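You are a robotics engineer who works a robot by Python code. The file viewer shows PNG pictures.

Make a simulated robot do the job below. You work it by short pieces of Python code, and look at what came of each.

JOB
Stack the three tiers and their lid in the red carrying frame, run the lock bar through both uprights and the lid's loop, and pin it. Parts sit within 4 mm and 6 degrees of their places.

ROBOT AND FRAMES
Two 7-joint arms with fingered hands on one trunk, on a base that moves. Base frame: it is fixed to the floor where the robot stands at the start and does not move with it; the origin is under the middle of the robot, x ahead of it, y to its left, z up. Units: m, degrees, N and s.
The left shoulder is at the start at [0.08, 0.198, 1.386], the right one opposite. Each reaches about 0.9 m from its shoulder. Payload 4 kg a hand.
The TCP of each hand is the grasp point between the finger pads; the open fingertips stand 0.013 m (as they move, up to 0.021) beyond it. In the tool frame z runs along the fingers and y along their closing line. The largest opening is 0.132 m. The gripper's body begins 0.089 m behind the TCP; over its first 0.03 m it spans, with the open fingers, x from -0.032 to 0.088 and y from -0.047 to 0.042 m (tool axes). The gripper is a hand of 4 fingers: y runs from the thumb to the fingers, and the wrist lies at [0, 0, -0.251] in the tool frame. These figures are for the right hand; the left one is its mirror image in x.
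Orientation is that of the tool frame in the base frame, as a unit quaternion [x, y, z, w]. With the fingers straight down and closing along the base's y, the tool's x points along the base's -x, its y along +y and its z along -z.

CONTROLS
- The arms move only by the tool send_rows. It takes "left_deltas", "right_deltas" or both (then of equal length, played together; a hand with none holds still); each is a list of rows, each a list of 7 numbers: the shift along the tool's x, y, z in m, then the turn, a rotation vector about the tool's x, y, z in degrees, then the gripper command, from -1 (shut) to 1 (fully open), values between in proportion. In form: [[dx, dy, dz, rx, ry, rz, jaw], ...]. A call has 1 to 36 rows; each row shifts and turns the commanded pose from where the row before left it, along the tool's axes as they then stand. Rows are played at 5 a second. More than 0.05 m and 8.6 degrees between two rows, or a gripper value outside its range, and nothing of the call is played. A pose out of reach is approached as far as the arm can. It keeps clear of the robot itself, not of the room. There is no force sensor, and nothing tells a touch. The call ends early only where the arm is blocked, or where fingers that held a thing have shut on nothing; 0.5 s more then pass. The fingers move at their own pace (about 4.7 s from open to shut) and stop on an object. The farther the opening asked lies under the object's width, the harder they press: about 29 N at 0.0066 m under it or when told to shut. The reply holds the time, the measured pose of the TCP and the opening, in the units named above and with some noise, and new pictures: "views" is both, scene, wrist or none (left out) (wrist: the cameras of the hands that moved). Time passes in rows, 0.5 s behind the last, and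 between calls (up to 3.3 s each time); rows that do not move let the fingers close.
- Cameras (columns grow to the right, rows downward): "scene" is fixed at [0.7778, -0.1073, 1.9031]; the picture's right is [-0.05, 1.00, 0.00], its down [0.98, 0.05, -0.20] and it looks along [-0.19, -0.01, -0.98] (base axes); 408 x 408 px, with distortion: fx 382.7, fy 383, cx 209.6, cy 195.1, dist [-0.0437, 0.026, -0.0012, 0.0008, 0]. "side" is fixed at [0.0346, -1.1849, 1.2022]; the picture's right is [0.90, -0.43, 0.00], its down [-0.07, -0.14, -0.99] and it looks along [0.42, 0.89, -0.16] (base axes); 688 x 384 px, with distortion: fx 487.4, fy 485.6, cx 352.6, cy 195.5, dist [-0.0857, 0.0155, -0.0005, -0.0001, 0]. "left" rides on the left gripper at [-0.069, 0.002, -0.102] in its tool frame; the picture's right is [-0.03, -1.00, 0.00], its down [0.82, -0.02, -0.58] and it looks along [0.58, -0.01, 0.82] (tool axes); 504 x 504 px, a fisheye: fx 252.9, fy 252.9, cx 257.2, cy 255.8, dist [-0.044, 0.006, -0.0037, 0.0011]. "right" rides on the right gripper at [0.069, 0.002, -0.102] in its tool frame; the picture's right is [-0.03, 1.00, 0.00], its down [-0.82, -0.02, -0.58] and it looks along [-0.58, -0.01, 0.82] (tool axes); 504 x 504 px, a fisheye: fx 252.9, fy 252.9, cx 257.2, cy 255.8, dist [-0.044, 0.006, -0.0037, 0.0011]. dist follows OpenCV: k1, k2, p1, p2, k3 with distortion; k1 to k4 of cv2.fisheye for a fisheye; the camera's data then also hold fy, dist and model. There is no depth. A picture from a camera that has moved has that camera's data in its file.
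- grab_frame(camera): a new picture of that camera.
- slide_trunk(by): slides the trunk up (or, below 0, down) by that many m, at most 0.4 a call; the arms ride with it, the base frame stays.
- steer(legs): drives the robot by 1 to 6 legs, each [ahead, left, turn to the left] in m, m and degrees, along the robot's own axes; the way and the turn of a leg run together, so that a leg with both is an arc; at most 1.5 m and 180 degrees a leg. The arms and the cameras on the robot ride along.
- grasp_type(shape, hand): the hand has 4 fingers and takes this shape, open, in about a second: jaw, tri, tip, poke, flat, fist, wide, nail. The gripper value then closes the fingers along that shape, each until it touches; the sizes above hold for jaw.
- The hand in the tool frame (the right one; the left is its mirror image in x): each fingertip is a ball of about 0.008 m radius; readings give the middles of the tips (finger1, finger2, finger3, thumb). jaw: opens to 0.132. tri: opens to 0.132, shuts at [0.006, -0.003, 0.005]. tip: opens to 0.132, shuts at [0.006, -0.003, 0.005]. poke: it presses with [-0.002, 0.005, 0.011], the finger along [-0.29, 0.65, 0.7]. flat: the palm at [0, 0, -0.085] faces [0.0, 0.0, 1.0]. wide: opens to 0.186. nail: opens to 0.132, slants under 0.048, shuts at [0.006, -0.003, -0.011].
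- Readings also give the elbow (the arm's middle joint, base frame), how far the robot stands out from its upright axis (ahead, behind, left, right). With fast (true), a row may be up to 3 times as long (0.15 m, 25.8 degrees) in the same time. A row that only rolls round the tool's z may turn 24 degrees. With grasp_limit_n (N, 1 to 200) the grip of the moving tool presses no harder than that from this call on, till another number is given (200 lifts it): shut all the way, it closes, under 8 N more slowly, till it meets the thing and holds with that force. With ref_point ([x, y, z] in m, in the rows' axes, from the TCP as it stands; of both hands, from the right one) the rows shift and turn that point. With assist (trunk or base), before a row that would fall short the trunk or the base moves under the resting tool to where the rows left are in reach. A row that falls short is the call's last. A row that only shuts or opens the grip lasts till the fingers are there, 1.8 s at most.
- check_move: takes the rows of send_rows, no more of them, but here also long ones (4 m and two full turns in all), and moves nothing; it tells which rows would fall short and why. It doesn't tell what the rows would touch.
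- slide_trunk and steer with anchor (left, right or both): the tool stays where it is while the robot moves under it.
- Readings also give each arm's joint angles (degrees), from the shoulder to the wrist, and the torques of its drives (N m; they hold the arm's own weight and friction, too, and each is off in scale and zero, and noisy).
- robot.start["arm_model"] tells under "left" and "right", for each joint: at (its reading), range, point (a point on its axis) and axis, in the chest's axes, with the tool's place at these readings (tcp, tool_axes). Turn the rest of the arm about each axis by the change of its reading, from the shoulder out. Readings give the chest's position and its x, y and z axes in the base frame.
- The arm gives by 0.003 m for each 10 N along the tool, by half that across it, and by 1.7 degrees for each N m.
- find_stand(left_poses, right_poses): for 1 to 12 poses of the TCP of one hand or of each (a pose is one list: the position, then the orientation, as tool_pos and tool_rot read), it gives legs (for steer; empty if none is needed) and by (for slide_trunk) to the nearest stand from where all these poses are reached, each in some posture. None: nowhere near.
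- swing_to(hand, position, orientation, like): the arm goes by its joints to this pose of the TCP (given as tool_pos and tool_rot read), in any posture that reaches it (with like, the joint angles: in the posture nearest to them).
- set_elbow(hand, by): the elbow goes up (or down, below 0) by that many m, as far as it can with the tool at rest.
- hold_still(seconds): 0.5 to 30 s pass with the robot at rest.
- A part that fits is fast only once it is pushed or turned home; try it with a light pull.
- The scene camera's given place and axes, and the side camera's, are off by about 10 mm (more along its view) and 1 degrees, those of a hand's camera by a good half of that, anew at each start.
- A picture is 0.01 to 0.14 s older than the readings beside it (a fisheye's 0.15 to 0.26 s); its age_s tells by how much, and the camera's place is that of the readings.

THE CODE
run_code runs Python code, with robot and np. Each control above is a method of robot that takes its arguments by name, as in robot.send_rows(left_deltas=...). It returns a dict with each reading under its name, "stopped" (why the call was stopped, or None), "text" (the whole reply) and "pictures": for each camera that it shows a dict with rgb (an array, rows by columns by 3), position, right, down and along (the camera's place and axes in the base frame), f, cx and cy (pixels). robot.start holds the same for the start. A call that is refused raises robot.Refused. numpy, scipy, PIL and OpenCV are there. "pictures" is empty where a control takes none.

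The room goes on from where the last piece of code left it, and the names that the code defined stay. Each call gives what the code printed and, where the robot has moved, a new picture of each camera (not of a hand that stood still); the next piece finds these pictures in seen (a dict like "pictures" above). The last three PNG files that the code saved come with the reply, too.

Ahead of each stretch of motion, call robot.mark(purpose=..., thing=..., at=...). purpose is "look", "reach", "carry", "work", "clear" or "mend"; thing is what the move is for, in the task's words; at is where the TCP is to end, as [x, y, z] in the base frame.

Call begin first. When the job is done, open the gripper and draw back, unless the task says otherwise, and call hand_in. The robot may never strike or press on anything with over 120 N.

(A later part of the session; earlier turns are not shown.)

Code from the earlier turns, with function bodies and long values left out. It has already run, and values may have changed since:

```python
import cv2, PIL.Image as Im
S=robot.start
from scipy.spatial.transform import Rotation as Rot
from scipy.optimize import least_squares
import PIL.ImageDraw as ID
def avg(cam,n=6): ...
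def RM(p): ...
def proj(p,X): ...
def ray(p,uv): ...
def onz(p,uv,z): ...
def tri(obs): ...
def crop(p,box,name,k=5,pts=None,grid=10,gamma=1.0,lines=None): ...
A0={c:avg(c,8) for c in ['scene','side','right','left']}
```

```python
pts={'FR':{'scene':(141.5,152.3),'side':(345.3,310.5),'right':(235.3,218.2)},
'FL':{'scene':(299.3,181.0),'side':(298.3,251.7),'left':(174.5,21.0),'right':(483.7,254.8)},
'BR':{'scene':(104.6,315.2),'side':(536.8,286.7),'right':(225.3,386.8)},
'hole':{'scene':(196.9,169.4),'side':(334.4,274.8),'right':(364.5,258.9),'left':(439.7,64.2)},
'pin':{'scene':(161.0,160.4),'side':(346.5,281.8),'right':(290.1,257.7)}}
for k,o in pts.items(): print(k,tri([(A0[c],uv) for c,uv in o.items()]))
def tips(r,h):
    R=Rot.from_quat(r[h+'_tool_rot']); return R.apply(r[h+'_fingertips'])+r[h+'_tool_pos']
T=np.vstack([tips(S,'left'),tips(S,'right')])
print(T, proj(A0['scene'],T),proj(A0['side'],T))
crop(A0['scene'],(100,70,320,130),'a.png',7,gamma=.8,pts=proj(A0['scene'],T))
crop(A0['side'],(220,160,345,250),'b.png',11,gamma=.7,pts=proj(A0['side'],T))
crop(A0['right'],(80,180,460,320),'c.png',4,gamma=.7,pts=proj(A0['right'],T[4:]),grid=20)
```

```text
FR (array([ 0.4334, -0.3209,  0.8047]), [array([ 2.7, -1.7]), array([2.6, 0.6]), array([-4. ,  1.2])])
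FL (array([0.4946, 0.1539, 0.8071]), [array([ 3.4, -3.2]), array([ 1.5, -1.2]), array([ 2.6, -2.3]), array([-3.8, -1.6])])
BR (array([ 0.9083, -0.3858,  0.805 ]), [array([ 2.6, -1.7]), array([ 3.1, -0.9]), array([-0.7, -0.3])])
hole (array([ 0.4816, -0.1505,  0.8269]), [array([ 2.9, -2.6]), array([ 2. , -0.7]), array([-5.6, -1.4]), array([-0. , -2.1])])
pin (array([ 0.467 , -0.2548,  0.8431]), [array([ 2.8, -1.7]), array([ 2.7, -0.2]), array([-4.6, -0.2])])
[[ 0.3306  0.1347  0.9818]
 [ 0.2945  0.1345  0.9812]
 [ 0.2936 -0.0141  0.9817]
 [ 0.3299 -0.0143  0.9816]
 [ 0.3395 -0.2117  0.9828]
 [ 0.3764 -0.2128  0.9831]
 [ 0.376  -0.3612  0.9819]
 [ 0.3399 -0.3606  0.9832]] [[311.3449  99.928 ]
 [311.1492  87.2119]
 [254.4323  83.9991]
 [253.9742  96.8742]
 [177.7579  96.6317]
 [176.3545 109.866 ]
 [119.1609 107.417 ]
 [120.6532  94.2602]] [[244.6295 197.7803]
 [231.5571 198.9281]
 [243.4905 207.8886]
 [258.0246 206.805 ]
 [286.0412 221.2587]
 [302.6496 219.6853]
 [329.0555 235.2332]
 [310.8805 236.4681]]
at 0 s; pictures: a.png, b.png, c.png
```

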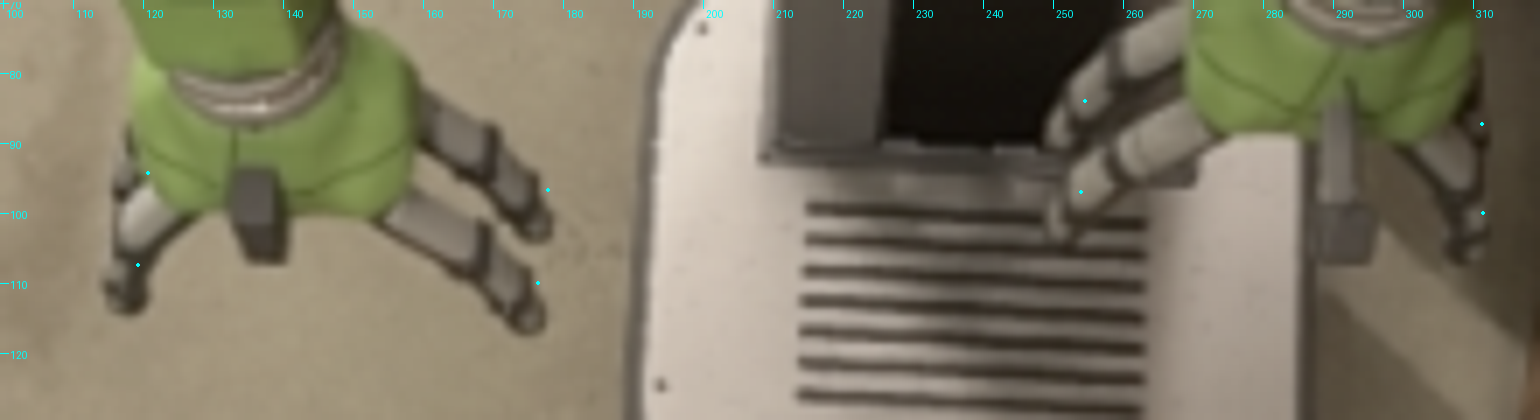

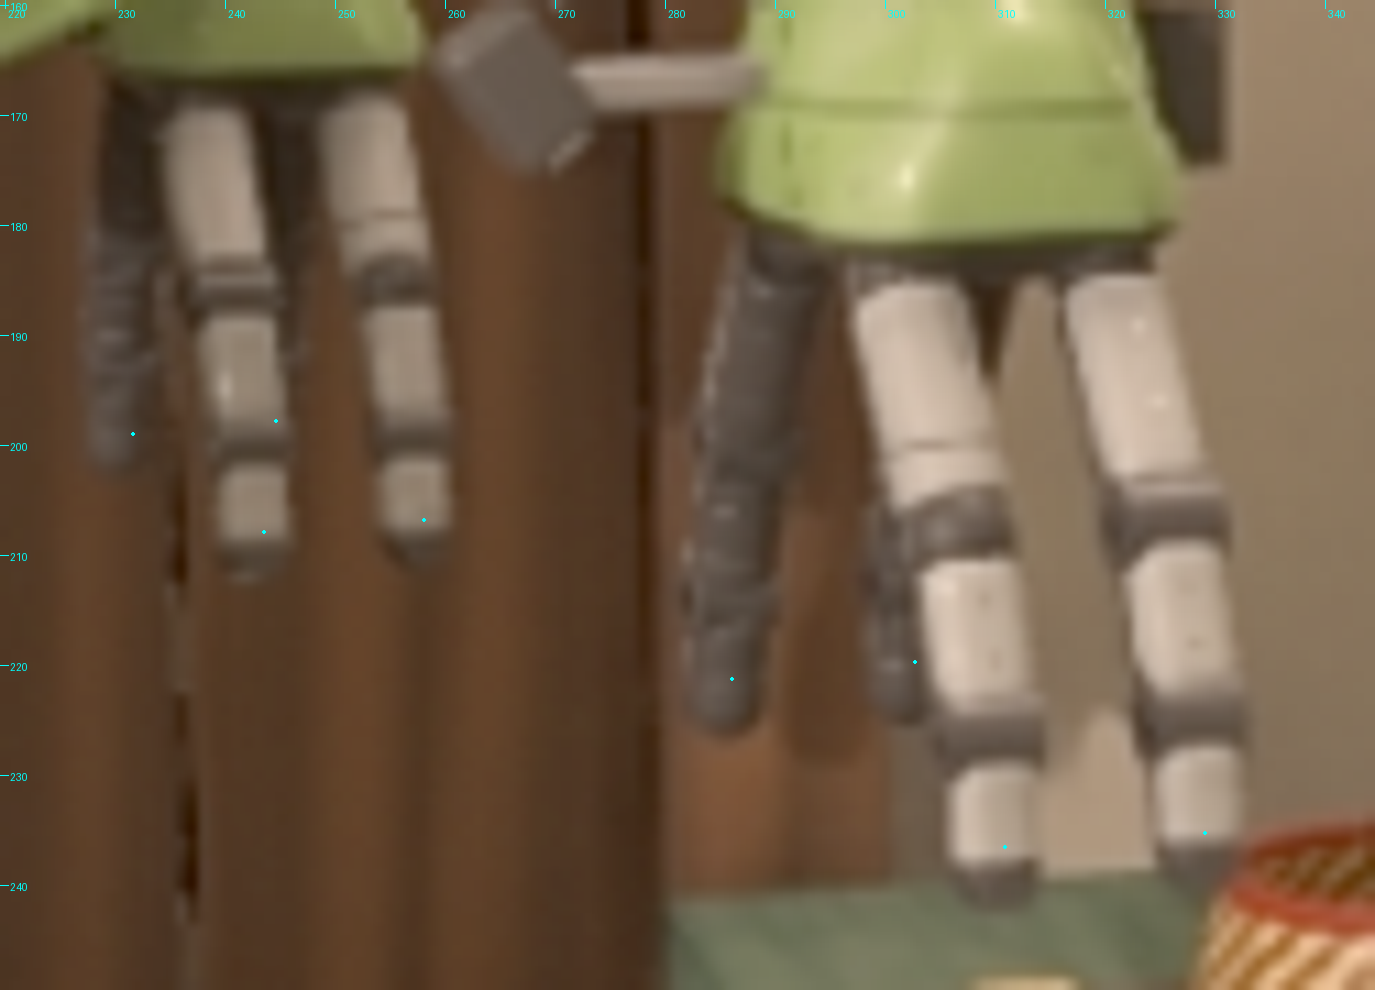

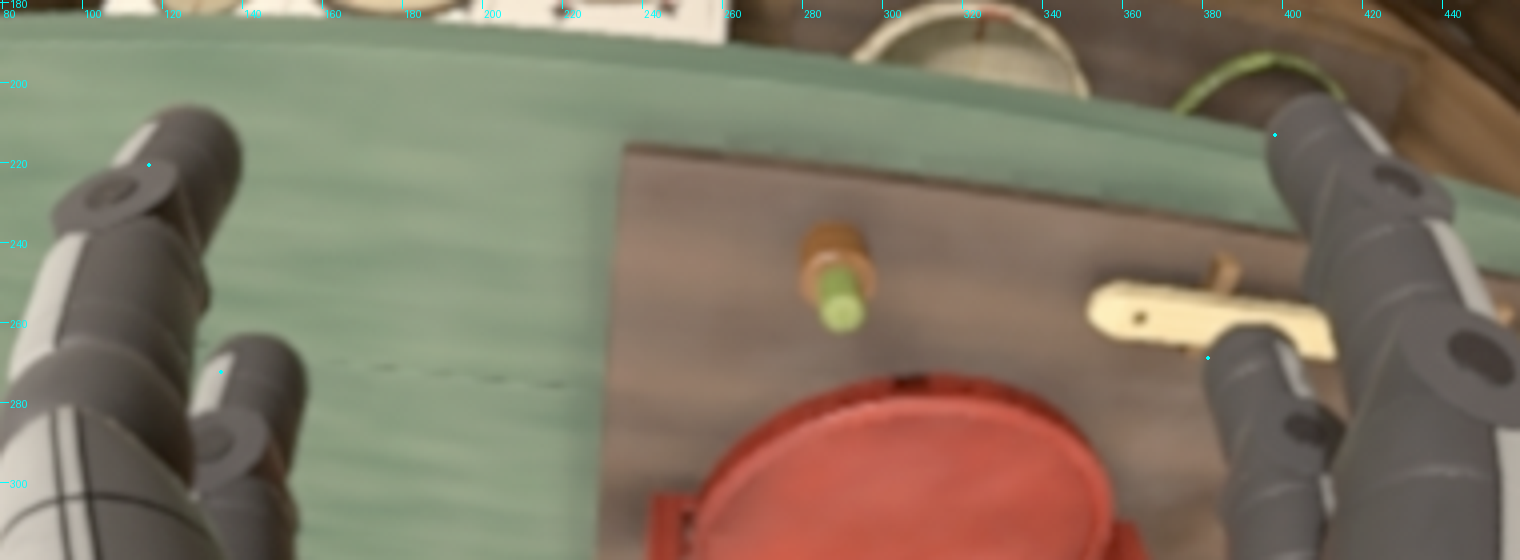

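```python
def multi(items,name,k=8,cols=4,gamma=.7):
    ims=[]
    for it in items:
        p,box=it[0],it[1]
        crop(p,box,'/tmp/_t.bmp',k,gamma=gamma,pts=it[2] if len(it)>2 else None,lines=it[3] if len(it)>3 else None); ims.append(Im.open('/tmp/_t.bmp').copy())
    w=max(i.width for i in ims);h=max(i.height for i in ims)
    o=Im.new('RGB',(w*cols,h*(-(-len(ims)//cols))))
    for i,m in enumerate(ims): o.paste(m,((i%cols)*w,(i//cols)*h))
    o.save(name)
def bx(u,v,h=24): return (int(u)-h,int(v)-h,int(u)+h,int(v)+h)
pl=proj(A0['left'],T[:4]); print(pl)
multi([(A0['right'],bx(u+10,v)) for u,v in proj(A0['right'],T[4:])]+[(A0['left'],bx(u,v),pl) for u,v in pl],'a.png')
print(proj(A0['right'],T[4:]))
r=robot.grab_frame(camera='right'); print(r['text'], r.keys())
```

```text
[[118.1708 211.079 ]
 [133.6331 265.7838]
 [382.155  272.5172]
 [400.5533 219.1974]]
[[398.2444 213.2235]
 [381.4682 269.1008]
 [134.7046 272.5386]
 [116.8662 220.8557]]
taken dict_keys(['stopped', 'text', 'taken', 'pictures'])
at 0 s; pictures: a.png
```

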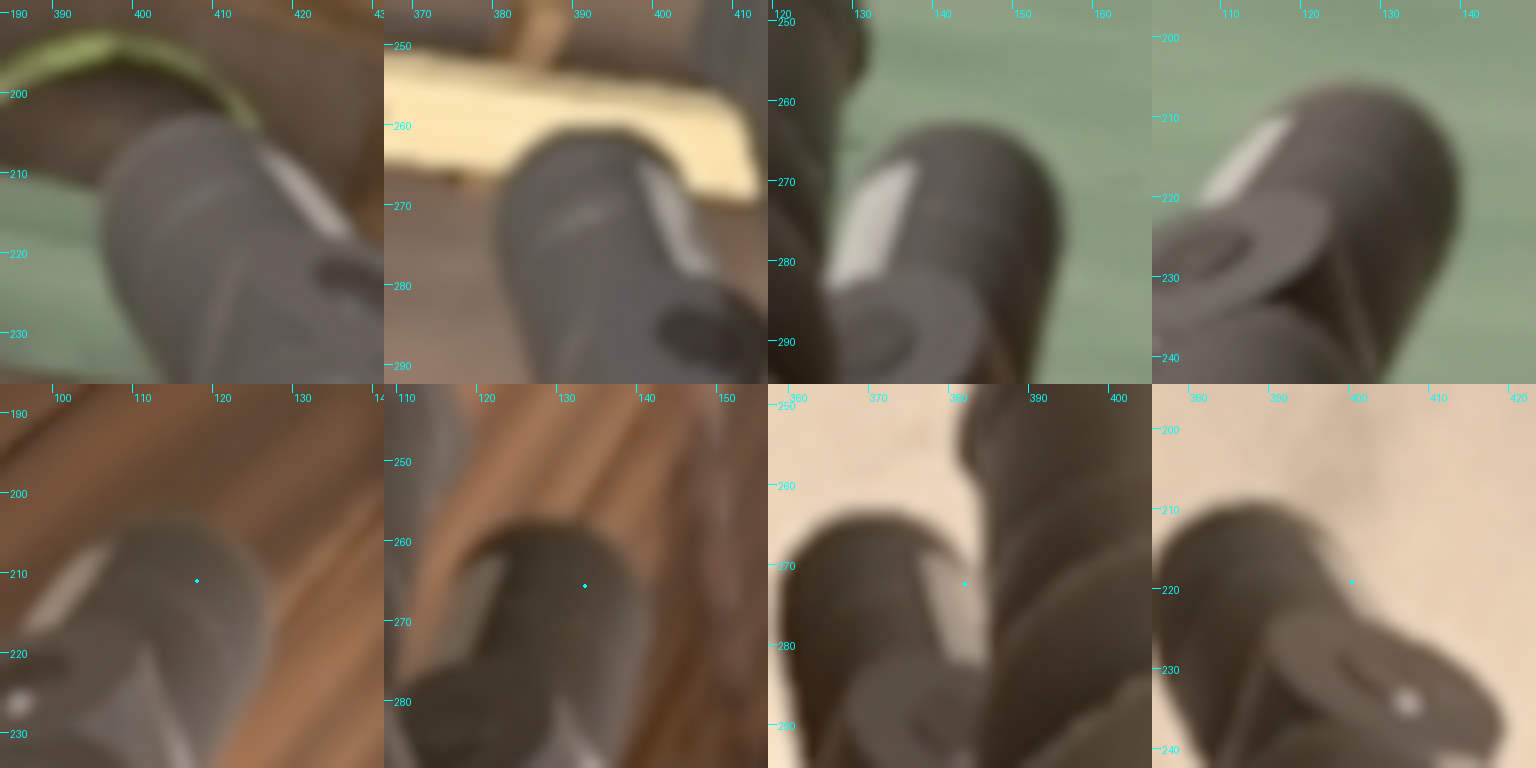

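```python
CAMS=['scene','side','right','left']
CORR={c:np.zeros(6) for c in CAMS}
def fix(p,c,corr=None):
    x=(CORR[c] if corr is None else corr); M=RM(p); q=dict(p)
    q['position']=p['position']+x[:3]@M
    M2=Rot.from_rotvec(x[3:]).as_matrix().T@M
    q['right'],q['down'],q['along']=M2; return q
nomR=np.array([[0.018,0.074,0.005],[-0.018,0.074,0.005],[-0.018,-0.074,0.005],[0.018,-0.074,0.005]])
nomL=nomR*[-1,1,1]
def w(r,h,v): return Rot.from_quat(r[h+'_tool_rot']).apply(v)+r[h+'_tool_pos']
TL=w(S,'left',nomL);TR=w(S,'right',nomR)
known=[('right',TR[0],(409.8,217.3),1.2),('right',TR[1],(392.8,273.2),1.2),('right',TR[2],(143.7,275.7),1.2),('right',TR[3],(126,220.4),1.2),
('left',TL[0],(113.3,216.7),1.2),('left',TL[1],(129.3,270.4),1.2),('left',TL[2],(371.3,276.4),1.2),('left',TL[3],(389.3,223.4),1.2),
('scene',TR[0],(175.3,101.0),.7),('scene',TR[1],(174.2,114.2),.7),('scene',TR[2],(117.4,111.3),.7),('scene',TL[0],(308.3,104),.7),('scene',TL[3],(251.5,101.3),1),('scene',TL[2],(251.7,88),1),
('side',TR[0],(285.2,222.8),.6),('side',TR[1],(301.7,221.5),.7),('side',TR[3],(310,238.3),.6),('side',TR[2],(328.4,237),.8),('side',TL[1],(230.2,199.6),.7),('side',TL[2],(242.4,209),.6),('side',TL[3],(257.2,208),.6)]
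names=list(pts)
def res(x):
    C={c:fix(A0[c],c,x[6*i:6*i+6]) for i,c in enumerate(CAMS)}; X=x[24:].reshape(-1,3); r=[]
    for i,c in enumerate(CAMS):
        s=(.007,.01) if i<2 else (.004,.006)
        r+=list(x[6*i:6*i+3]/s[0])+list(x[6*i+3:6*i+6]/s[1])
    for n,Xn in zip(names,X):
        for c,uv in pts[n].items(): r+=list((proj(C[c],Xn)[0]-uv)/.5)
    for c,Xk,uv,s in known: r+=list((proj(C[c],Xk)[0]-uv)/s)
    r+=[(X[0,2]-X[1,2])/.0003,(X[0,2]-X[2,2])/.0003,np.dot(X[1]-X[0],X[2]-X[0])/.0002]
    return np.array(r)
x0=np.r_[np.zeros(24),np.concatenate([tri([(A0[c],uv) for c,uv in pts[n].items()])[0] for n in names])]
sol=least_squares(res,x0,x_scale=.01)
print(sol.cost,sol.x[:24].reshape(4,6),sol.x[24:].reshape(-1,3),sol.fun.round(1),sep='\n')
print(np.sqrt(np.diag(np.linalg.inv(sol.jac.T@sol.jac)))[24:].reshape(-1,3))
for i,c in enumerate(CAMS): CORR[c]=sol.x[6*i:6*i+6]
C0={c:fix(A0[c],c) for c in CAMS}
```

```text
12.726424534490487
[[ 0.0014 -0.003  -0.0034  0.0067  0.0043  0.0016]
 [-0.003   0.001  -0.0015  0.0046  0.0048 -0.0044]
 [-0.0066 -0.0023  0.0028 -0.0061 -0.0025 -0.0058]
 [ 0.0056 -0.0029 -0.0031 -0.0046 -0.0018 -0.0008]]
[[ 0.429  -0.3226  0.8102]
 [ 0.4937  0.1508  0.8102]
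 [ 0.9021 -0.3874  0.8102]
 [ 0.4797 -0.1524  0.8306]
 [ 0.4626 -0.2576  0.8481]]
[ 0.2 -0.4 -0.5  0.7  0.4  0.2 -0.4  0.1 -0.2  0.5  0.5 -0.4 -1.7 -0.6  0.7 -1.  -0.4 -1.   1.4 -0.7 -0.8 -0.8 -0.3 -0.1 -0.   0.2 -0.5  0.7 -0.3
 -0.1  0.3 -0.6  0.  -0.6 -0.   0.1 -0.9  0.9 -0.4 -0.3  0.1 -0.   1.1  0.2  0.3  0.3  0.4 -0.3 -0.1  0.1 -0.2  0.5 -0.5  0.1  0.1 -0.1  0.2 -0.1
  0.   0.3  0.3 -1.7 -0.4 -0.2 -0.4  0.7 -0.   0.5 -0.6 -0.4  0.8 -0.6  0.3  0.  -0.1  0.1  0.2 -0.3 -0.   0.3  0.  -0.1  0.2 -0.2  0.3  0.4  0.4
  0.2 -0.3  0.   0.2  0.  -0.4 -0.7  0.1  0.6  0.3  0.1 -0.4  0.   0.2  0.1 -0.2]
[[0.0008 0.0008 0.0013]
 [0.0011 0.0012 0.0013]
 [0.0023 0.0014 0.0013]
 [0.0008 0.0008 0.0011]
 [0.0009 0.0007 0.0012]]
at 0 s; pictures: none, as the robot has not moved
```

```python
from scipy.ndimage import map_coordinates, gaussian_filter
def circ(c,r,z,a=None):
    a=np.linspace(0,2*np.pi,73) if a is None else a
    return np.stack([c[0]+r*np.cos(a),c[1]+r*np.sin(a),np.full(len(a),z)],1)
def cdist(p,c,r,z,uv):
    q=proj(p,circ(c,r,z,np.linspace(0,2*np.pi,721))); out=[]
    for u in np.atleast_2d(uv):
        i=np.argmin(np.linalg.norm(q[:-1]-u,axis=1)); t=q[i+1]-q[i-1 if i else -2]; t/=np.linalg.norm(t)
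        d=u-q[i]; out.append(t[0]*d[1]-t[1]*d[0])
    return out
def fitc(obs,x0):
    s=least_squares(lambda x:np.concatenate([cdist(p,x[:2],x[2],x[3],uv) for p,uv in obs]),x0,diff_step=1e-4,x_scale=.01)
    return s.x,s.fun.round(1)
sc,sd,ri,le=[C0[c] for c in CAMS]
# rim centre-lines
print('small',fitc([(sc,[(247.7,217),(266,198.3),(286,218),(267,236.4)]),(sd,[(350,243.6),(350,235),(367.8,239)])],[.62,.05,.053,.86]))
print('mid',fitc([(sc,[(150.8,295),(175,270.4),(198.2,295),(174,319.1)]),(sd,[(439.8,249.3),(488.2,251.6),(465,257.1),(462,244.6)])],[.83,-.19,.063,.86]))
print('big',fitc([(sc,[(219.8,306),(247,278.5),(274.7,307),(247,335)]),(sd,[(453.6,235),(430,240.3),(430,229.6)])],[.86,0,.073,.86]))
print('tray outer top',fitc([(sc,[(140.2,210),(171,180.3),(171,241.5),(190,234.8),(150,233.5)]),(sd,[(356.3,278.5),(430.8,280),(393,267),(393,291.5)]),(ri,[(251.3,317),(358,307.5),(297,349.6),(311,278.6)])],[.62,-.21,.087,.826]))
print('tray inner top',fitc([(sc,[(142.6,210),(171,182.6),(171,239.1)]),(sd,[(359.3,278.5),(427.8,280),(393,268.5)]),(ri,[(297,347.2),(311,282.4),(354.3,308)])],[.62,-.21,.087,.826]))
print('lid',fitc([(sc,[(199.8,250),(220.5,229.6),(241,250),(220.5,271.2)]),(ri,[(342,351.5),(355,361.3),(382,328.8)]),(sd,[(400,264.6),(392,252.8)])],[.71,-.07,.057,.82]))
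print('small bot',fitc([(sd,[(326.8,254.5),(350,260.3),(372,254.5)]),(sc,[(242,219),(264,241.8)])],[.62,.05,.06,.81]))
print('mid bot',fitc([(sd,[(434.5,266),(465,276),(492,268)]),(sc,[(176,266),(202.4,293)]),(ri,[(273,380.5),(313,361.6),(336.3,373)])],[.83,-.19,.07,.81]))
print('upL top',tri([(sc,(203.3,203.2)),(sd,(380,185.8))]))
print('upR top far corner',tri([(sc,(117.5,194.3)),(sd,(420.9,197.6))]))
print('upR base near-outer',tri([(ri,(242.5,303.2)),(sd,(403,298.8))]))
print(onz(ri,[(242.5,303.2),(363,310)],.8102),onz(sd,[(403,298.8),(417.6,297.8)],.8102),onz(sc,[(205.3,222.8)],.8102))
print('lid loop', tri([(sc,(214.6,250.8)),(sd,(397,251.3))]))
print('bar head',tri([(sc,(277.8,179.3)),(sd,(307.7,248.8)),(le,(235.8,4.5))]))
```

```text
small (array([0.6143, 0.0492, 0.053 , 0.8587]), array([ 0. ,  0. ,  0. ,  0.1, -0.2, -0.2, -0.1]))
mid (array([ 0.834 , -0.1929,  0.0631,  0.8595]), array([ 0.,  0.,  0.,  0., -0., -0., -0., -0.]))
big (array([0.856 , 0.0015, 0.0728, 0.8585]), array([-0.1,  0. ,  0.1, -0.2,  0.3, -0.2, -0.3]))
tray outer top (array([ 0.6033, -0.2207,  0.0885,  0.8257]), array([-0.1,  0.2, -0.1, -0. , -0.3,  0.2,  0. , -0.1,  0.8, -0.1, -0.1,  0.6, -0.3]))
tray inner top (array([ 0.6034, -0.2205,  0.0815,  0.8256]), array([ 0. ,  0.3, -0.1,  0.1,  0. , -0.8,  0.2, -0.4,  0.1]))
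lid (array([ 0.7091, -0.0743,  0.0579,  0.8236]), array([ 0.1,  0.2, -0.1, -0. , -0.4,  0.5, -0.1,  0.5, -0.3]))
small bot (array([0.6138, 0.0491, 0.0652, 0.8148]), array([ 0. , -0. ,  0.1, -0.1, -0.1]))
mid bot (array([ 0.8337, -0.193 ,  0.0755,  0.8164]), array([ 0.2,  0.9, -0.2, -0.1, -0.6,  0. , -0.6,  0.8]))
upL top (array([ 0.6159, -0.1248,  1.036 ]), [array([ 0., -0.]), array([0., 0.])])
upR top far corner (array([ 0.6048, -0.3255,  1.0365]), [array([-0.,  0.]), array([-0.1, -0. ])])
upR base near-outer (array([ 0.5704, -0.3213,  0.8146]), [array([ 0.1, -1.2]), array([ 0.6, -0.6])])
[[ 0.5777 -0.3222  0.8102]
 [ 0.6071 -0.1136  0.8102]] [[ 0.5734 -0.3143  0.8102]
 [ 0.6059 -0.323   0.8102]] [[ 0.6317 -0.121   0.8102]]
lid loop (array([ 0.7042, -0.0859,  0.8452]), [array([ 2., -3.]), array([3.6, 0.3])])
bar head (array([0.4983, 0.0823, 0.8344]), [array([-0. , -0.2]), array([-0. ,  0.1]), array([-0.2, -0.4])])
at 0 s; pictures: none, as the robot has not moved
```

```python
ax=[w(S,'right',[[0,0,z] for z in (0,-.089,-.12,-.15,-.18,-.21,-.251,-.3)])][0]
crop(sd,(200,55,350,250),'a.png',7,gamma=.7,pts=proj(sd,ax))
crop(ri,(240,0,460,230),'b.png',5,gamma=.7,grid=20)
crop(le,(150,0,400,260),'c.png',5,gamma=.7,grid=20)
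X,e=tri([(sc,(134,107)),(sd,(331,174.3))]); print(X-S['right_tool_pos'],e)
print('estop',tri([(sc,(265.5,135)),(ri,(383,75)),(le,(236,167))]))
```

```text
[ 0.0526 -0.0069  0.1044] [array([-0. ,  0.1]), array([-0.1, -0. ])]
estop (array([0.1514, 0.1242, 0.2673]), [array([-0. ,  0.6]), array([-0.2,  0.9]), array([-0.1,  1.9])])
at 0 s; pictures: a.png, b.png, c.png
```

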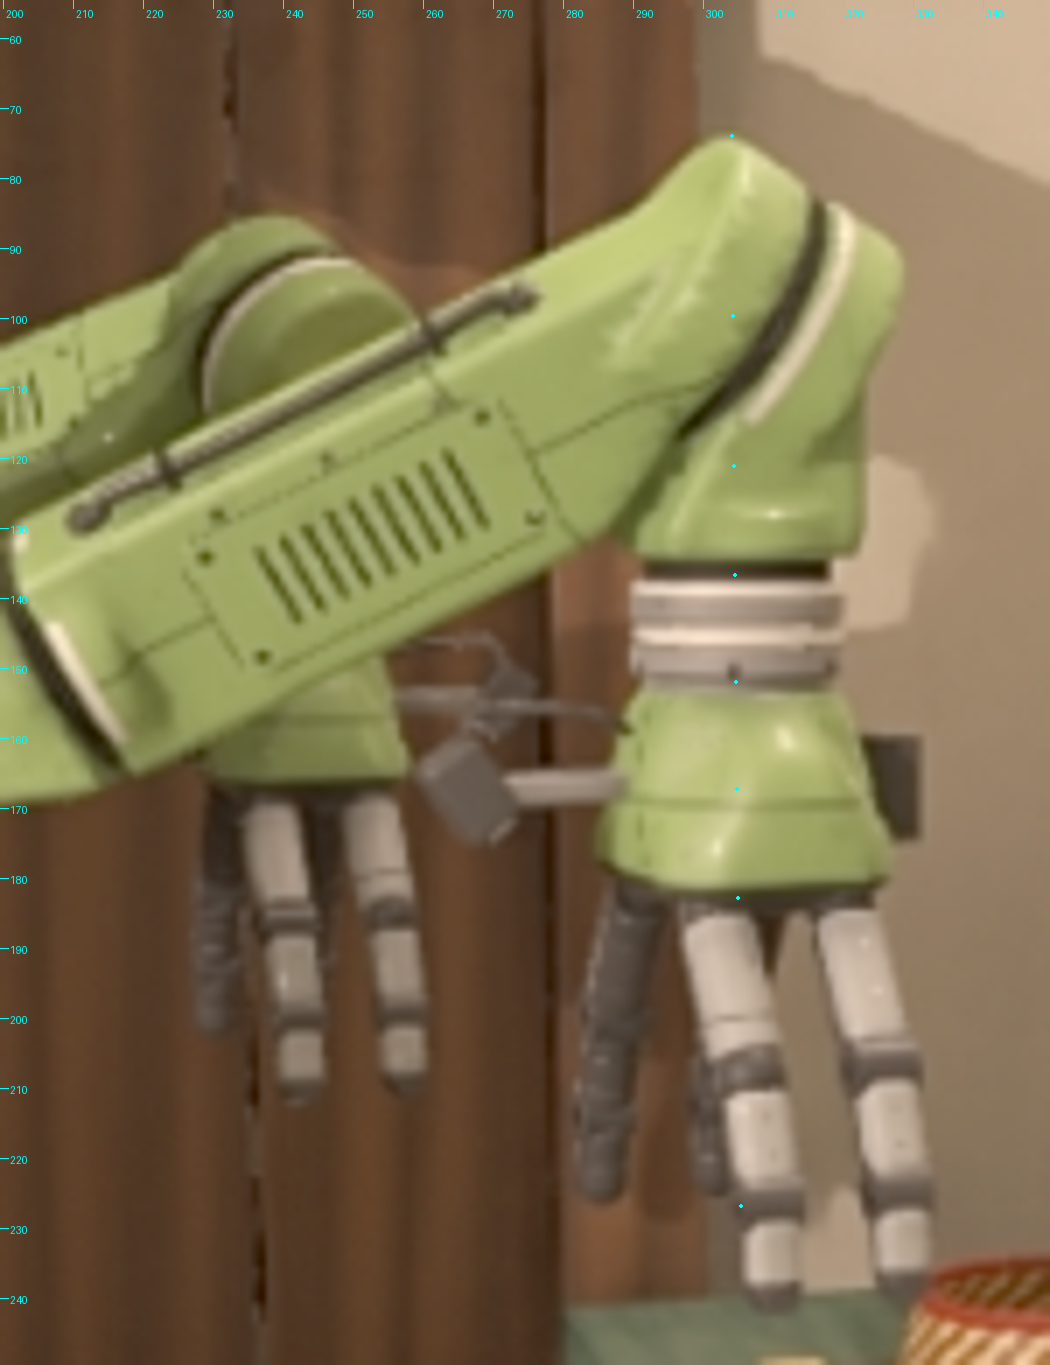

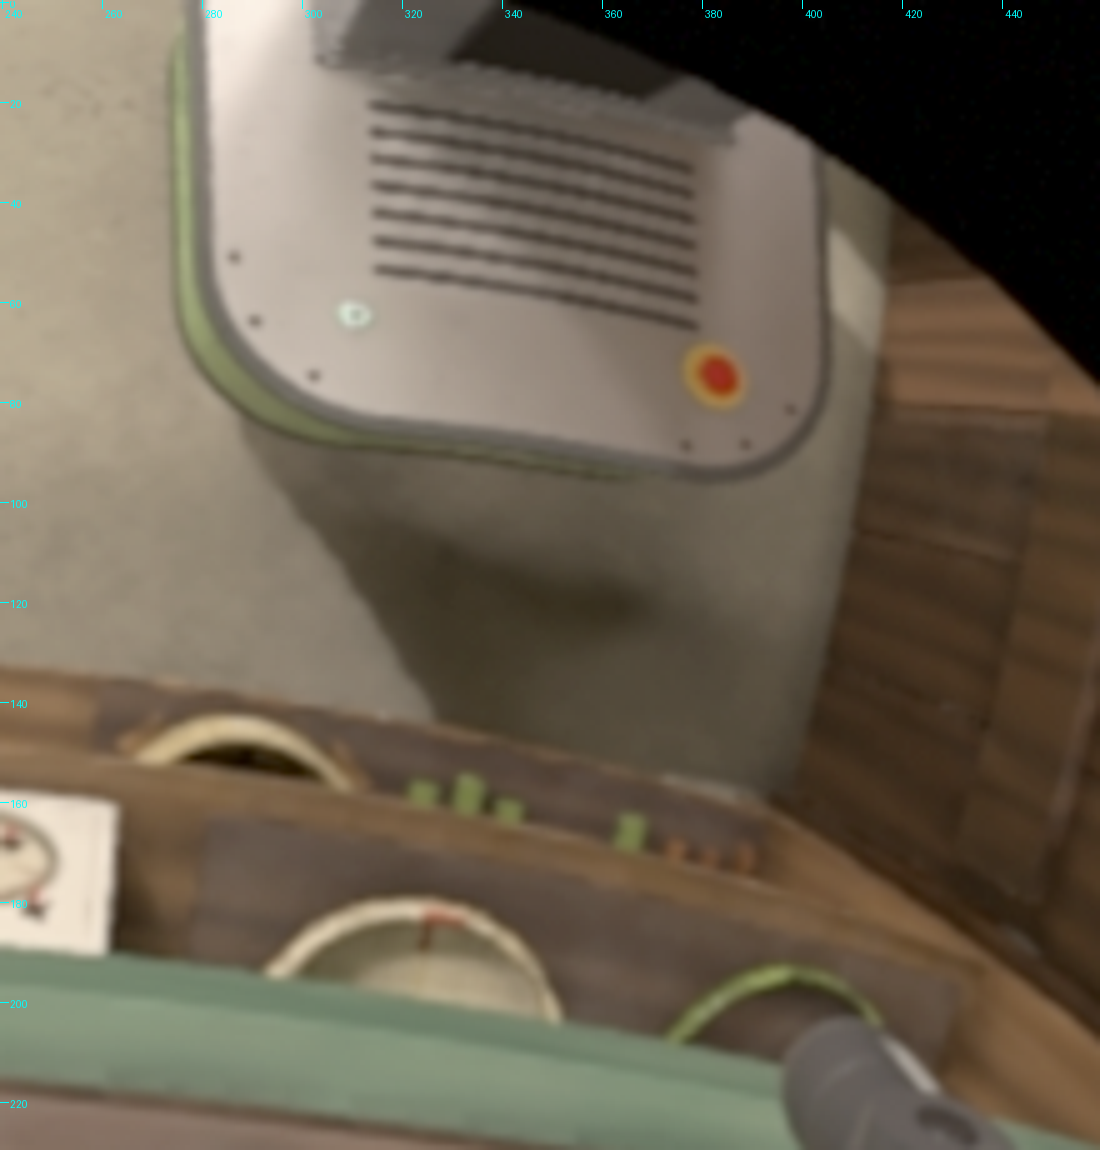

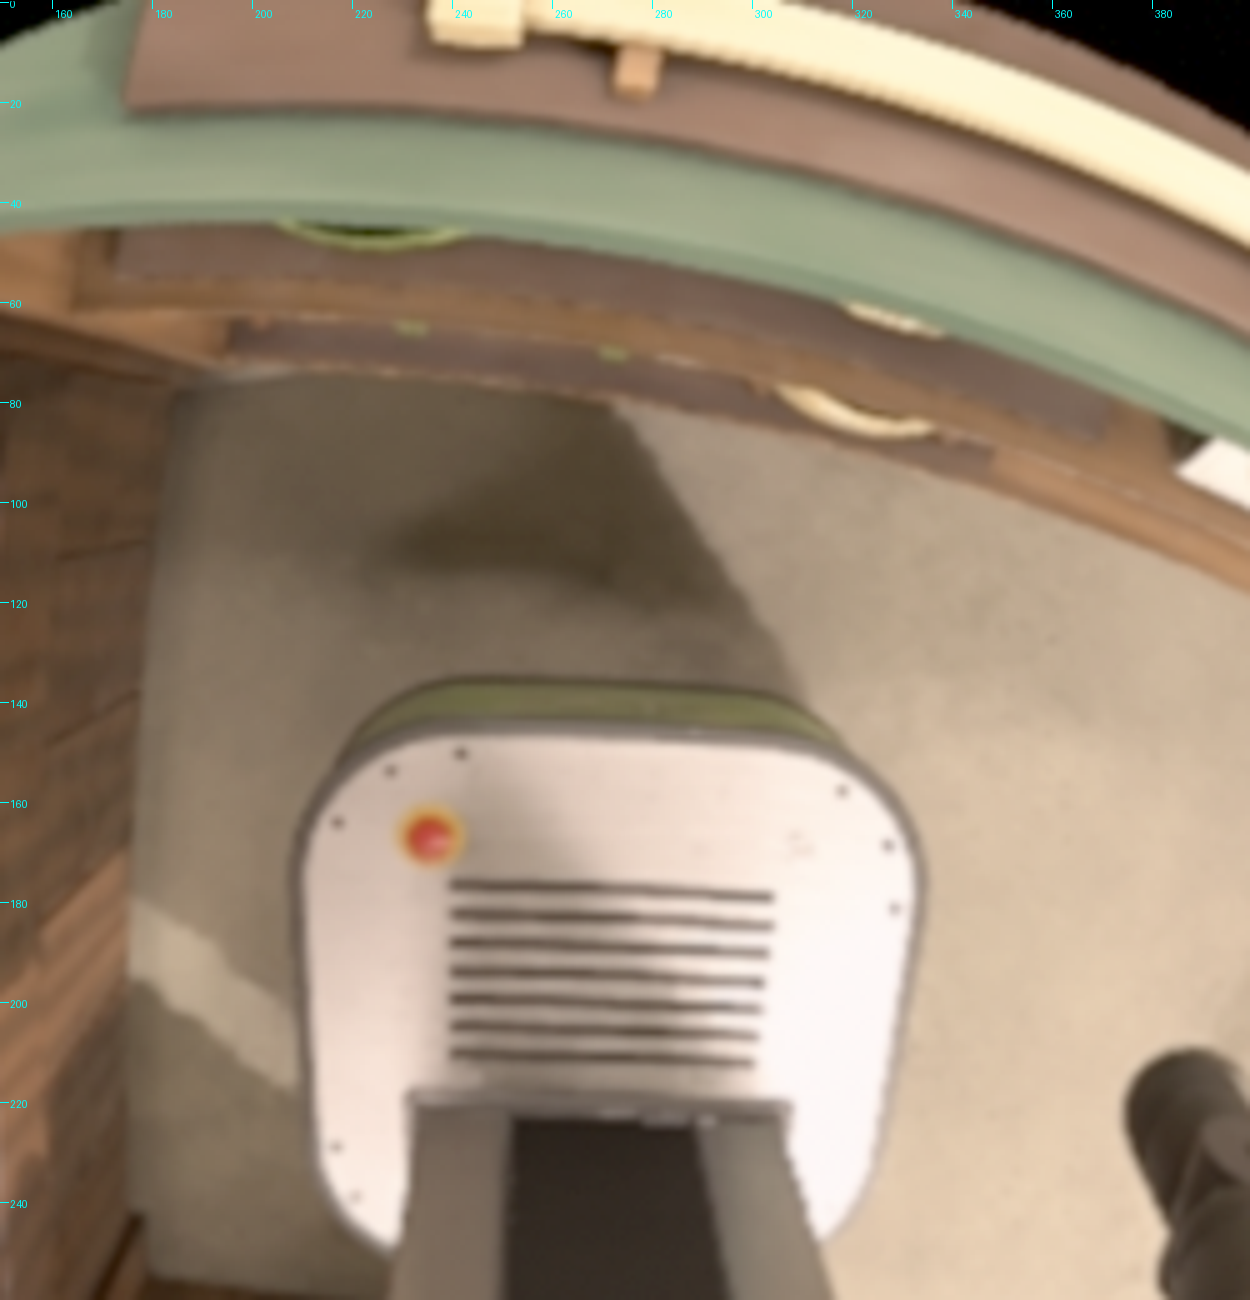

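```python
pts.update({'s1':{'right':(286.3,50.9),'left':(328.5,181.2),'scene':(193.9,124.4)},'s2':{'right':(290.3,63.7),'left':(327.2,168.6)},
's3':{'right':(302.3,74.6),'left':(318,157.7),'scene':(203.7,142.5)},'s4':{'right':(376.7,88.4),'left':(241.8,150.2),'scene':(260.4,147.7)},
's5':{'right':(388.7,88.2),'left':(227.7,153.7),'scene':(270.8,145.9)},'s6':{'right':(397.8,81.3),'left':(217,164)}})
names=list(pts)
x0=np.r_[np.zeros(24),np.concatenate([tri([(A0[c],uv) for c,uv in pts[n].items()])[0] for n in names])]
sol=least_squares(res,x0,x_scale=.01)
print(sol.cost,sol.x[:24].reshape(4,6),sol.x[24:].reshape(-1,3),sep='\n')
for i,c in enumerate(CAMS): CORR[c]=sol.x[6*i:6*i+6]
C0={c:fix(A0[c],c) for c in CAMS}; sc,sd,ri,le=[C0[c] for c in CAMS]
def onplane(p,uv,p0,n):
    d=ray(p,uv); t=((np.array(p0)-p['position'])@n)/(d@n); return p['position']+d*t[:,None]
def tool(r,h,X): return Rot.from_quat(r[h+'_tool_rot']).inv().apply(np.array(X)-r[h+'_tool_pos'])
print('joints',tool(S,'right',onplane(ri,[(107.5,227.5),(428.7,224.3),(449.5,267)],w(S,'right',[.028,0,0]),np.array([1.,0,0]))))
print('left wall floor',onz(le,[(183,80),(176,180),(178,250)],0), 'counter end',onz(sc,[(360,185),(340,366)],.8))
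print('base front',onz(le,[(270,144)],.255),onz(le,[(270,135)],.03),'cabinet',onz(le,[(230,76),(300,85),(390,114)],.0))
print('counter edge',onz(sc,[(180,153.3),(300,174.3)],.8))
yaw=np.radians(-7.8);U=np.array([np.cos(yaw),np.sin(yaw),0]);V=np.array([-np.sin(yaw),np.cos(yaw),0]);FC=np.array([.6033,-.2206,0])
def fr(X): return (np.atleast_2d(X)-FC)@np.array([U,V,[0,0,1]]).T
print('R upright',fr(onplane(sd,[(405.3,198),(420.9,197.6),(409.4,221.6),(417.5,221.4),(409.4,226.2),(417.4,225.8),(403,298.8),(417.6,297.8)],FC-.104*V,V)))
print('L upright',fr(onplane(sd,[(373.4,185.8),(386.7,185.7),(377.2,206),(384,206),(377.2,210),(384,210)],FC+.092*V,V)))
print('handle',fr(onplane(sd,[(396,166.9),(396,171.6)],FC,V)))
print('tops',fr(onz(sc,[(200.3,209.3),(204.8,210.2),(207,197.2),(117.5,194.3),(122.3,195)],1.036)))
```

```text
19.818923384589933
[[ 0.0005 -0.0049 -0.0036  0.005   0.0053 -0.0001]
 [-0.0021  0.001  -0.0013  0.0046  0.0038 -0.0052]
 [-0.0064 -0.0029  0.0031 -0.0095 -0.0032 -0.0083]
 [ 0.0055 -0.0042 -0.004  -0.0148 -0.0007 -0.0007]]
[[ 0.4293 -0.3228  0.8105]
 [ 0.4926  0.1504  0.8104]
 [ 0.903  -0.3863  0.8105]
 [ 0.4794 -0.1524  0.8305]
 [ 0.4628 -0.2576  0.8483]
 [ 0.1099 -0.2025  0.2529]
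 [ 0.1572 -0.1909  0.2532]
 [ 0.194  -0.1534  0.2531]
 [ 0.206   0.1049  0.2533]
 [ 0.1944  0.152   0.2543]
 [ 0.1577  0.1892  0.2545]]
joints [[ 0.028  -0.0676 -0.0194]
 [ 0.028   0.0667 -0.0196]
 [ 0.028   0.0573 -0.0484]]
left wall floor [[ 0.4896  0.3707  0.    ]
 [ 0.0182  0.4273  0.    ]
 [-0.381   0.4698  0.    ]] counter end [[0.4947 0.3357 0.8   ]
 [1.0075 0.2678 0.8   ]]
base front [[0.2315 0.0126 0.255 ]] [[0.2299 0.0018 0.03  ]] cabinet [[ 0.4917  0.1719  0.    ]
 [ 0.4623 -0.1149  0.    ]
 [ 0.4051 -0.545   0.    ]]
counter edge [[ 0.4234 -0.2078  0.8   ]
 [ 0.4707  0.1552  0.8   ]]
R upright [[-0.0206 -0.104   1.0375]
 [ 0.0156 -0.104   1.0368]
 [-0.0098 -0.104   0.9859]
 [ 0.0092 -0.104   0.9852]
 [-0.0095 -0.104   0.9759]
 [ 0.0093 -0.104   0.9755]
 [-0.02   -0.104   0.8134]
 [ 0.0151 -0.104   0.8117]]
L upright [[-0.0202  0.092   1.0376]
 [ 0.0153  0.092   1.0365]
 [-0.0094  0.092   0.9859]
 [ 0.0089  0.092   0.985 ]
 [-0.0092  0.092   0.9757]
 [ 0.0091  0.092   0.9747]]
handle [[ 0.0007  0.      1.093 ]
 [ 0.0009 -0.      1.0821]]
tops [[ 0.0145  0.0925  1.036 ]
 [ 0.0146  0.1031  1.036 ]
 [-0.0163  0.1025  1.036 ]
 [ 0.0155 -0.1037  1.036 ]
 [ 0.015  -0.0923  1.036 ]]
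at 0 s; pictures: none, as the robot has not moved
```

```python
AM=S['arm_model']
def fk(h,q):
    m=AM[h]; R=np.eye(3); t=np.zeros(3); P_=[]
    for i in range(7):
        p=np.array(m['point'][i]); a=np.array(m['axis'][i]); a=a/np.linalg.norm(a)
        P_.append(R@p+t)
        Ri=Rot.from_rotvec(a*np.radians(q[i]-m['at'][i])).as_matrix()
        t=R@(p-Ri@p)+t; R=R@Ri
    return R@np.array(m['tcp'])+t, R@np.array(m['tool_axes']).T, np.array(P_)
def ik(h,pos,R,chest,q0=None):
    cp,cR=chest; m=AM[h]; q0=np.array(m['at'] if q0 is None else q0,float); lo,hi=np.array(m['range']).T
    pl=cR.T@(np.array(pos)-cp); Rl=cR.T@R.as_matrix()
    def f(q):
        p,Rq,_=fk(h,q); return np.r_[(p-pl)*1000,Rot.from_matrix(Rq@Rl.T).as_rotvec()*300,(q-q0)*.01]
    s=least_squares(f,np.clip(q0,lo+1.1,hi-1.1),bounds=(lo+1,hi-1))
    return s.x,np.linalg.norm(s.fun[:6]),fk(h,s.x)[2]@cR.T+cp
def ori(h,head,tilt=0):
    # camera trails (is on the side opposite to heading); fingers lean toward heading
    a,t=np.radians([head,tilt]); z=np.array([np.sin(t)*np.cos(a),np.sin(t)*np.sin(a),-np.cos(t)])
    d=np.array([-np.cos(t)*np.cos(a),-np.cos(t)*np.sin(a),-np.sin(t)]); x=d if h=='right' else -d
    return Rot.from_matrix(np.array([x,np.cross(z,x),z]).T)
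def F(u,v,z): return FC+u*U+v*V+np.array([0,0,z])
FRAME=np.array([F(u,s*v,z) for s in(1,-1) for v in(.092,.104) for u in(-.018,0,.018) for z in np.arange(.81,1.04,.0075)]+[F(0,s*.098,z) for s in(1,-1) for z in np.arange(1.04,1.09,.005)]+[F(0,v,1.0875) for v in np.arange(-.098,.1,.005)])
def segd(a,b,X):
    t=np.clip((X-a)@(b-a)/((b-a)@(b-a)),0,1); return np.linalg.norm(X-a-t[:,None]*(b-a),axis=1).min()
def pol(c,r,az,z): return np.array([c[0]+r*np.cos(np.radians(az)),c[1]+r*np.sin(np.radians(az)),z])
keys=[('left','big',pol((.856,.0015),.075,172,.845),ori('left',-98)),('left','front',F(-.18,0,.90),ori('left',-98)),('left','pl',F(-.075,0,.855),ori('left',-98)),
('left','mid',pol((.834,-.193),.065,130,.845),ori('left',-140)),('left','small',pol((.614,.049),.055,172,.845),ori('left',-98)),('left','front3',F(-.15,0,.97),ori('left',-98)),
('left','lid',[.709,-.074,.835],ori('left',-119,45)),('left','lidmid',F(-.04,.2,.99),ori('left',-60,45)),('left','lidfront',F(-.09,0,1.0),ori('left',-8,45)),('left','lidpl',F(0,0,.985),ori('left',-8,45)),
('left','bar',[.505,.05,.83],ori('left',-98)),('left','bar in0',F(0,.34,.985),ori('left',-98)),('left','bar in1',F(0,.14,.985),ori('left',-98,20)),
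('right','watch',[.45,-.44,1.0],ori('right',50,10)),('right','pin',[.463,-.258,.845],ori('right',82,25)),('right','pin in',F(0,-.115,1.02),ori('right',82,25))]
for bxy,hd,cz in [((.17,-.03),-20,1.33),((.16,-.02),-15,1.29),((.18,-.04),-25,1.385)]:
    ch=(np.array([*bxy,cz]),Rot.from_euler('z',hd,degrees=True).as_matrix()); q={'left':None,'right':None}; print(bxy,hd,cz)
    for h,n,p,R in keys:
        q[h],e,J=ik(h,p,R,ch,q[h]); wall=min(.43-.122*j[0]-j[1] for j in J[1:])
        print('  ',n,q[h].round(0),round(e,1),'reach',np.linalg.norm(J[5]-J[1]).round(3),'frame',round(min(segd(J[4],J[5],FRAME),segd(J[3],J[4],FRAME)),3),'wall',round(wall,3))
print(max(np.linalg.norm(fk('left',[0,0,a,b,0,0,0])[2][5]-fk('left',[0,0,a,b,0,0,0])[2][1]) for a in range(-10,10,2) for b in range(2,30,2)))
```

```text
(0.17, -0.03) -20 1.33
   big [  6.   9.  40.  50. 137. 124. -37.] 0.0 reach 0.538 frame 0.169 wall 0.263
   front [-51. -25.  58.  81. 116. 153.  -1.] 0.0 reach 0.388 frame 0.191 wall 0.199
   pl [-37.  -9.  46.  71. 128. 137.  -2.] 0.0 reach 0.461 frame 0.077 wall 0.242
   mid [-10.  32.  23.  38. 143. 113. -58.] 0.0 reach 0.6 frame 0.069 wall 0.263
   small [  4. -36.  42. 102. 126. 140. -46.] 0.0 reach 0.348 frame 0.187 wall 0.247
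   front3 [-47. -30.  82.  65. 107. 163. -15.] 0.0 reach 0.375 frame 0.201 wall 0.191
   lid [ 14.  32. -12.  75. 163. 145. -73.] 22.7 reach 0.571 frame 0.214 wall 0.252
   lidmid [ 20. -15.   5. 146. 163. 140.  -3.] 24.9 reach 0.245 frame 0.289 wall 0.24
   lidfront [-65.   4.   2. 127.  75. 145.  83.] 0.0 reach 0.349 frame 0.276 wall 0.263
   lidpl [-50.   9.  -2. 121.  96. 125.  91.] 0.0 reach 0.383 frame 0.193 wall 0.263
   bar [ -2. -25.   6. 129. 123. 144. -43.] 0.0 reach 0.325 frame 0.196 wall 0.239
   bar in0 [ 18. -38.  91.  65. 107. 163. -79.] 0.0 reach 0.351 frame 0.268 wall 0.234
   bar in1 [ -1. -24.  67.  81. 129. 163. -49.] 0.0 reach 0.363 frame 0.176 wall 0.246
   watch [ 23. -40.  94.  64. 118. 163. -71.] 3.9 reach 0.346 frame 0.27 wall 0.587
   pin [  4. -42.  67.  73. 158. 130. -59.] 0.0 reach 0.393 frame 0.136 wall 0.617
   pin in [  6.  -9.  91.  29. 138. 157. -76.] 0.0 reach 0.45 frame 0.178 wall 0.642
(0.16, -0.02) -15 1.29
   big [ -1.  17.  38.  48. 134. 129. -39.] 0.0 reach 0.549 frame 0.171 wall 0.244
   front [-53. -22.  68.  70. 110. 160. -10.] 0.0 reach 0.398 frame 0.191 wall 0.189
   pl [-41.  -4.  51.  63. 124. 143.  -8.] 0.0 reach 0.472 frame 0.077 wall 0.235
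   mid [-15.  42.  20.  31. 143. 113. -57.] 0.0 reach 0.615 frame 0.071 wall 0.244
   small [ -4. -36.  56.  93. 119. 149. -50.] 0.0 reach 0.347 frame 0.187 wall 0.224
   front3 [-50. -24.  93.  49. 107. 163. -17.] 0.0 reach 0.395 frame 0.201 wall 0.187
   lid [  7.  37. -12.  73. 163. 147. -70.] 19.4 reach 0.575 frame 0.22 wall 0.244
   lidmid [ 11.  -8.   4. 146. 163. 141.   3.] 5.7 reach 0.247 frame 0.293 wall 0.234
   lidfront [-66.  11.   4. 124.  71. 150.  72.] 0.0 reach 0.356 frame 0.277 wall 0.244
   lidpl [-53.  16.  -0. 118.  94. 130.  83.] 0.0 reach 0.395 frame 0.193 wall 0.244
   bar [-10. -36.  40. 111. 117. 152. -46.] 0.0 reach 0.318 frame 0.196 wall 0.214
   bar in0 [ 10. -32.  94.  57. 107. 163. -76.] 18.6 reach 0.367 frame 0.266 wall 0.235
   bar in1 [ -8. -19.  78.  66. 129. 163. -47.] 0.0 reach 0.383 frame 0.177 wall 0.229
   watch [ 30. -40.  94.  68. 119. 163. -72.] 34.6 reach 0.333 frame 0.258 wall 0.57
   pin [ 12. -44.  70.  78. 149. 143. -67.] 0.0 reach 0.366 frame 0.136 wall 0.599
   pin in [ 13.  -6.  94.  24. 134. 163. -81.] 16.3 reach 0.451 frame 0.163 wall 0.632
(0.18, -0.04) -25 1.385
   big [ 13.   4.  39.  51. 143. 114. -33.] 0.0 reach 0.54 frame 0.166 wall 0.283
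   front [-48. -28.  49.  87. 128. 138.  13.] 0.0 reach 0.393 frame 0.191 wall 0.21
   pl [-34. -14.  40.  74. 136. 125.   7.] 0.0 reach 0.464 frame 0.077 wall 0.251
   mid [ -4.  25.  23.  41. 146. 106. -55.] 0.0 reach 0.595 frame 0.068 wall 0.283
   small [ 13. -37.  33. 104. 137. 124. -39.] 0.0 reach 0.369 frame 0.187 wall 0.274
   front3 [-44. -29.  61.  84. 110. 159.  -9.] 0.0 reach 0.367 frame 0.201 wall 0.212
   lid [ 22.  28. -12.  73. 163. 141. -76.] 35.5 reach 0.576 frame 0.207 wall 0.251
   lidmid [ 33. -16.  -2. 146. 163. 142. -16.] 48.7 reach 0.264 frame 0.295 wall 0.231
   lidfront [-64.  -1.  -6. 129.  82. 136. 100.] 0.0 reach 0.356 frame 0.276 wall 0.28
   lidpl [-48.   3.  -8. 124. 101. 116. 104.] 0.0 reach 0.386 frame 0.193 wall 0.283
   bar [  7. -20. -16. 135. 138. 122. -32.] 0.0 reach 0.352 frame 0.196 wall 0.258
   bar in0 [ 27. -36.  70.  83. 110. 160. -80.] 0.0 reach 0.348 frame 0.264 wall 0.234
   bar in1 [  6. -23.  48.  97. 135. 156. -45.] 0.0 reach 0.356 frame 0.177 wall 0.269
   watch [ 16. -37.  81.  69. 129. 151. -59.] 0.0 reach 0.364 frame 0.275 wall 0.605
   pin [ -3. -33.  51.  74. 163. 121. -53.] 0.0 reach 0.434 frame 0.135 wall 0.638
   pin in [ -0.  -8.  74.  42. 144. 151. -70.] 0.0 reach 0.467 frame 0.182 wall 0.654
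0.6468112864310647
at 0 s; pictures: none, as the robot has not moved
```

```python
robot.mark(purpose='reach',thing='the largest tier',at=[0.487,-0.096,0.987])
r=robot.steer(legs=[[0.178,0.0,-22]]); print(r['text']); last=r
```

```text
time_s: 2.2
left_tool_pos: [0.4861, -0.0948, 0.9868]
left_tool_rot: [0.191, 0.982, 0.001, -0.002]
left_opening: 0.1317
left_shape: jaw
left_fingertips: [[-0.0182, 0.0743, 0.0051], [0.0179, 0.0741, 0.0057], [0.0186, -0.0745, 0.0052], [-0.0177, -0.0747, 0.0053]]
left_joint angles: [-30.5, -56.0, 84.2, 83.3, 122.1, 145.3, -117.4]
left_joint torques: [-0.57, 2.18, 11.28, 6.19, 0.08, 0.03, -0.08]
left_elbow: [0.3023, 0.1444, 1.1592]
right_tool_pos: [0.3988, -0.4338, 0.9851]
right_tool_rot: [0.189, 0.982, 0.0, -0.001]
right_opening: 0.1319
right_shape: jaw
right_fingertips: [[0.0185, 0.0749, 0.0046], [-0.0184, 0.0738, 0.0043], [-0.018, -0.0746, 0.0055], [0.0181, -0.074, 0.0042]]
right_joint angles: [17.7, -41.8, 71.7, 86.9, 109.7, 159.7, 2.0]
right_joint torques: [0.32, 3.46, 10.36, 5.51, -0.11, 0.04, -0.11]
right_elbow: [0.1753, -0.2496, 1.134]
trunk travel left (down, up): [-0.795, 0.045]
robot x, y, heading: [0.1677, -0.0356, -21.7]
stands out: [0.409, 0.275, 0.346, 0.369]
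chest position: [0.1738, -0.0348, 1.3859]
chest axes: [[0.9278, -0.3731, -0.0025], [0.3731, 0.9278, 0.0006], [0.002, -0.0015, 1.0]]
at 2 s; pictures: scene, right, left, side
```

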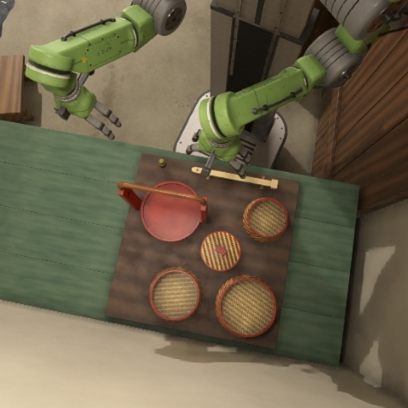

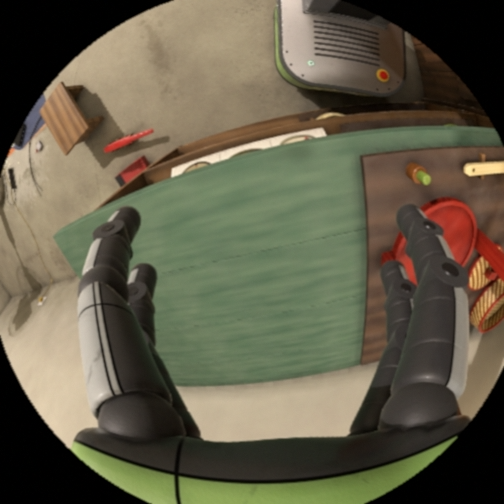

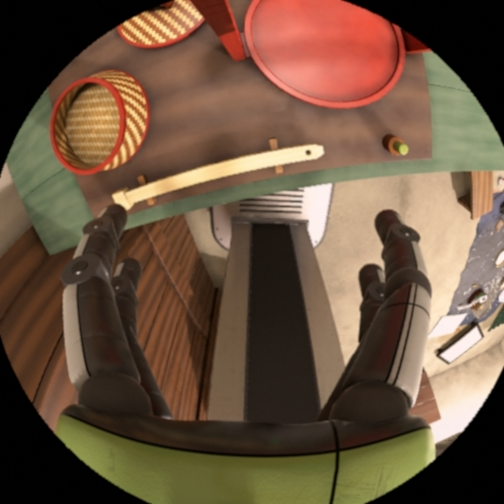

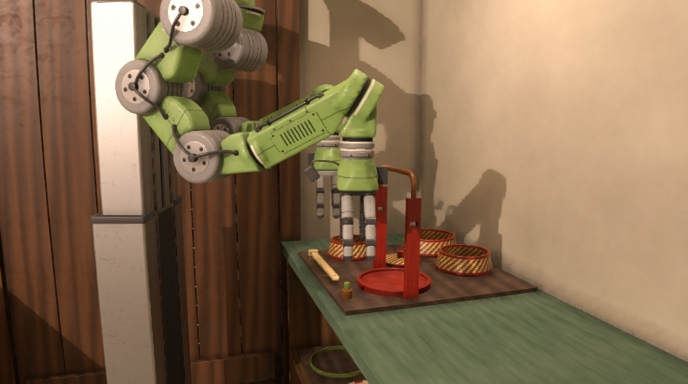

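```python
for i in range(3):
    p=robot.grab_frame(camera='left')['pictures']['left']; print(p['position'],p['along'])
A1={c:avg(c,6) for c in CAMS}; S1=last
l1=fix(A1['left'],'left'); r1=fix(A1['right'],'right')
X=sol.x[24:].reshape(-1,3)[:5]
crop(l1,(40,0,260,215),'a.png',6,gamma=.8,pts=proj(l1,X),lines=[proj(l1,circ((.6143,.0492),.053,.8587)),proj(l1,circ((.7091,-.0743),.0579,.8236))])
crop(l1,(220,0,445,180),'b.png',6,gamma=.8,pts=proj(l1,X),lines=[proj(l1,circ(FC,.0885,.8257))])
crop(r1,(350,135,504,250),'c.png',8,gamma=.8,pts=proj(r1,X),lines=[proj(r1,circ(FC,.0885,.8257))])
```

```text
[ 0.5488 -0.1171  1.0878] [-0.543   0.203  -0.8148]
[ 0.5488 -0.1171  1.0878] [-0.543   0.203  -0.8148]
[ 0.5488 -0.1171  1.0878] [-0.543   0.203  -0.8148]
at 2 s; pictures: a.png, b.png, c.png
```

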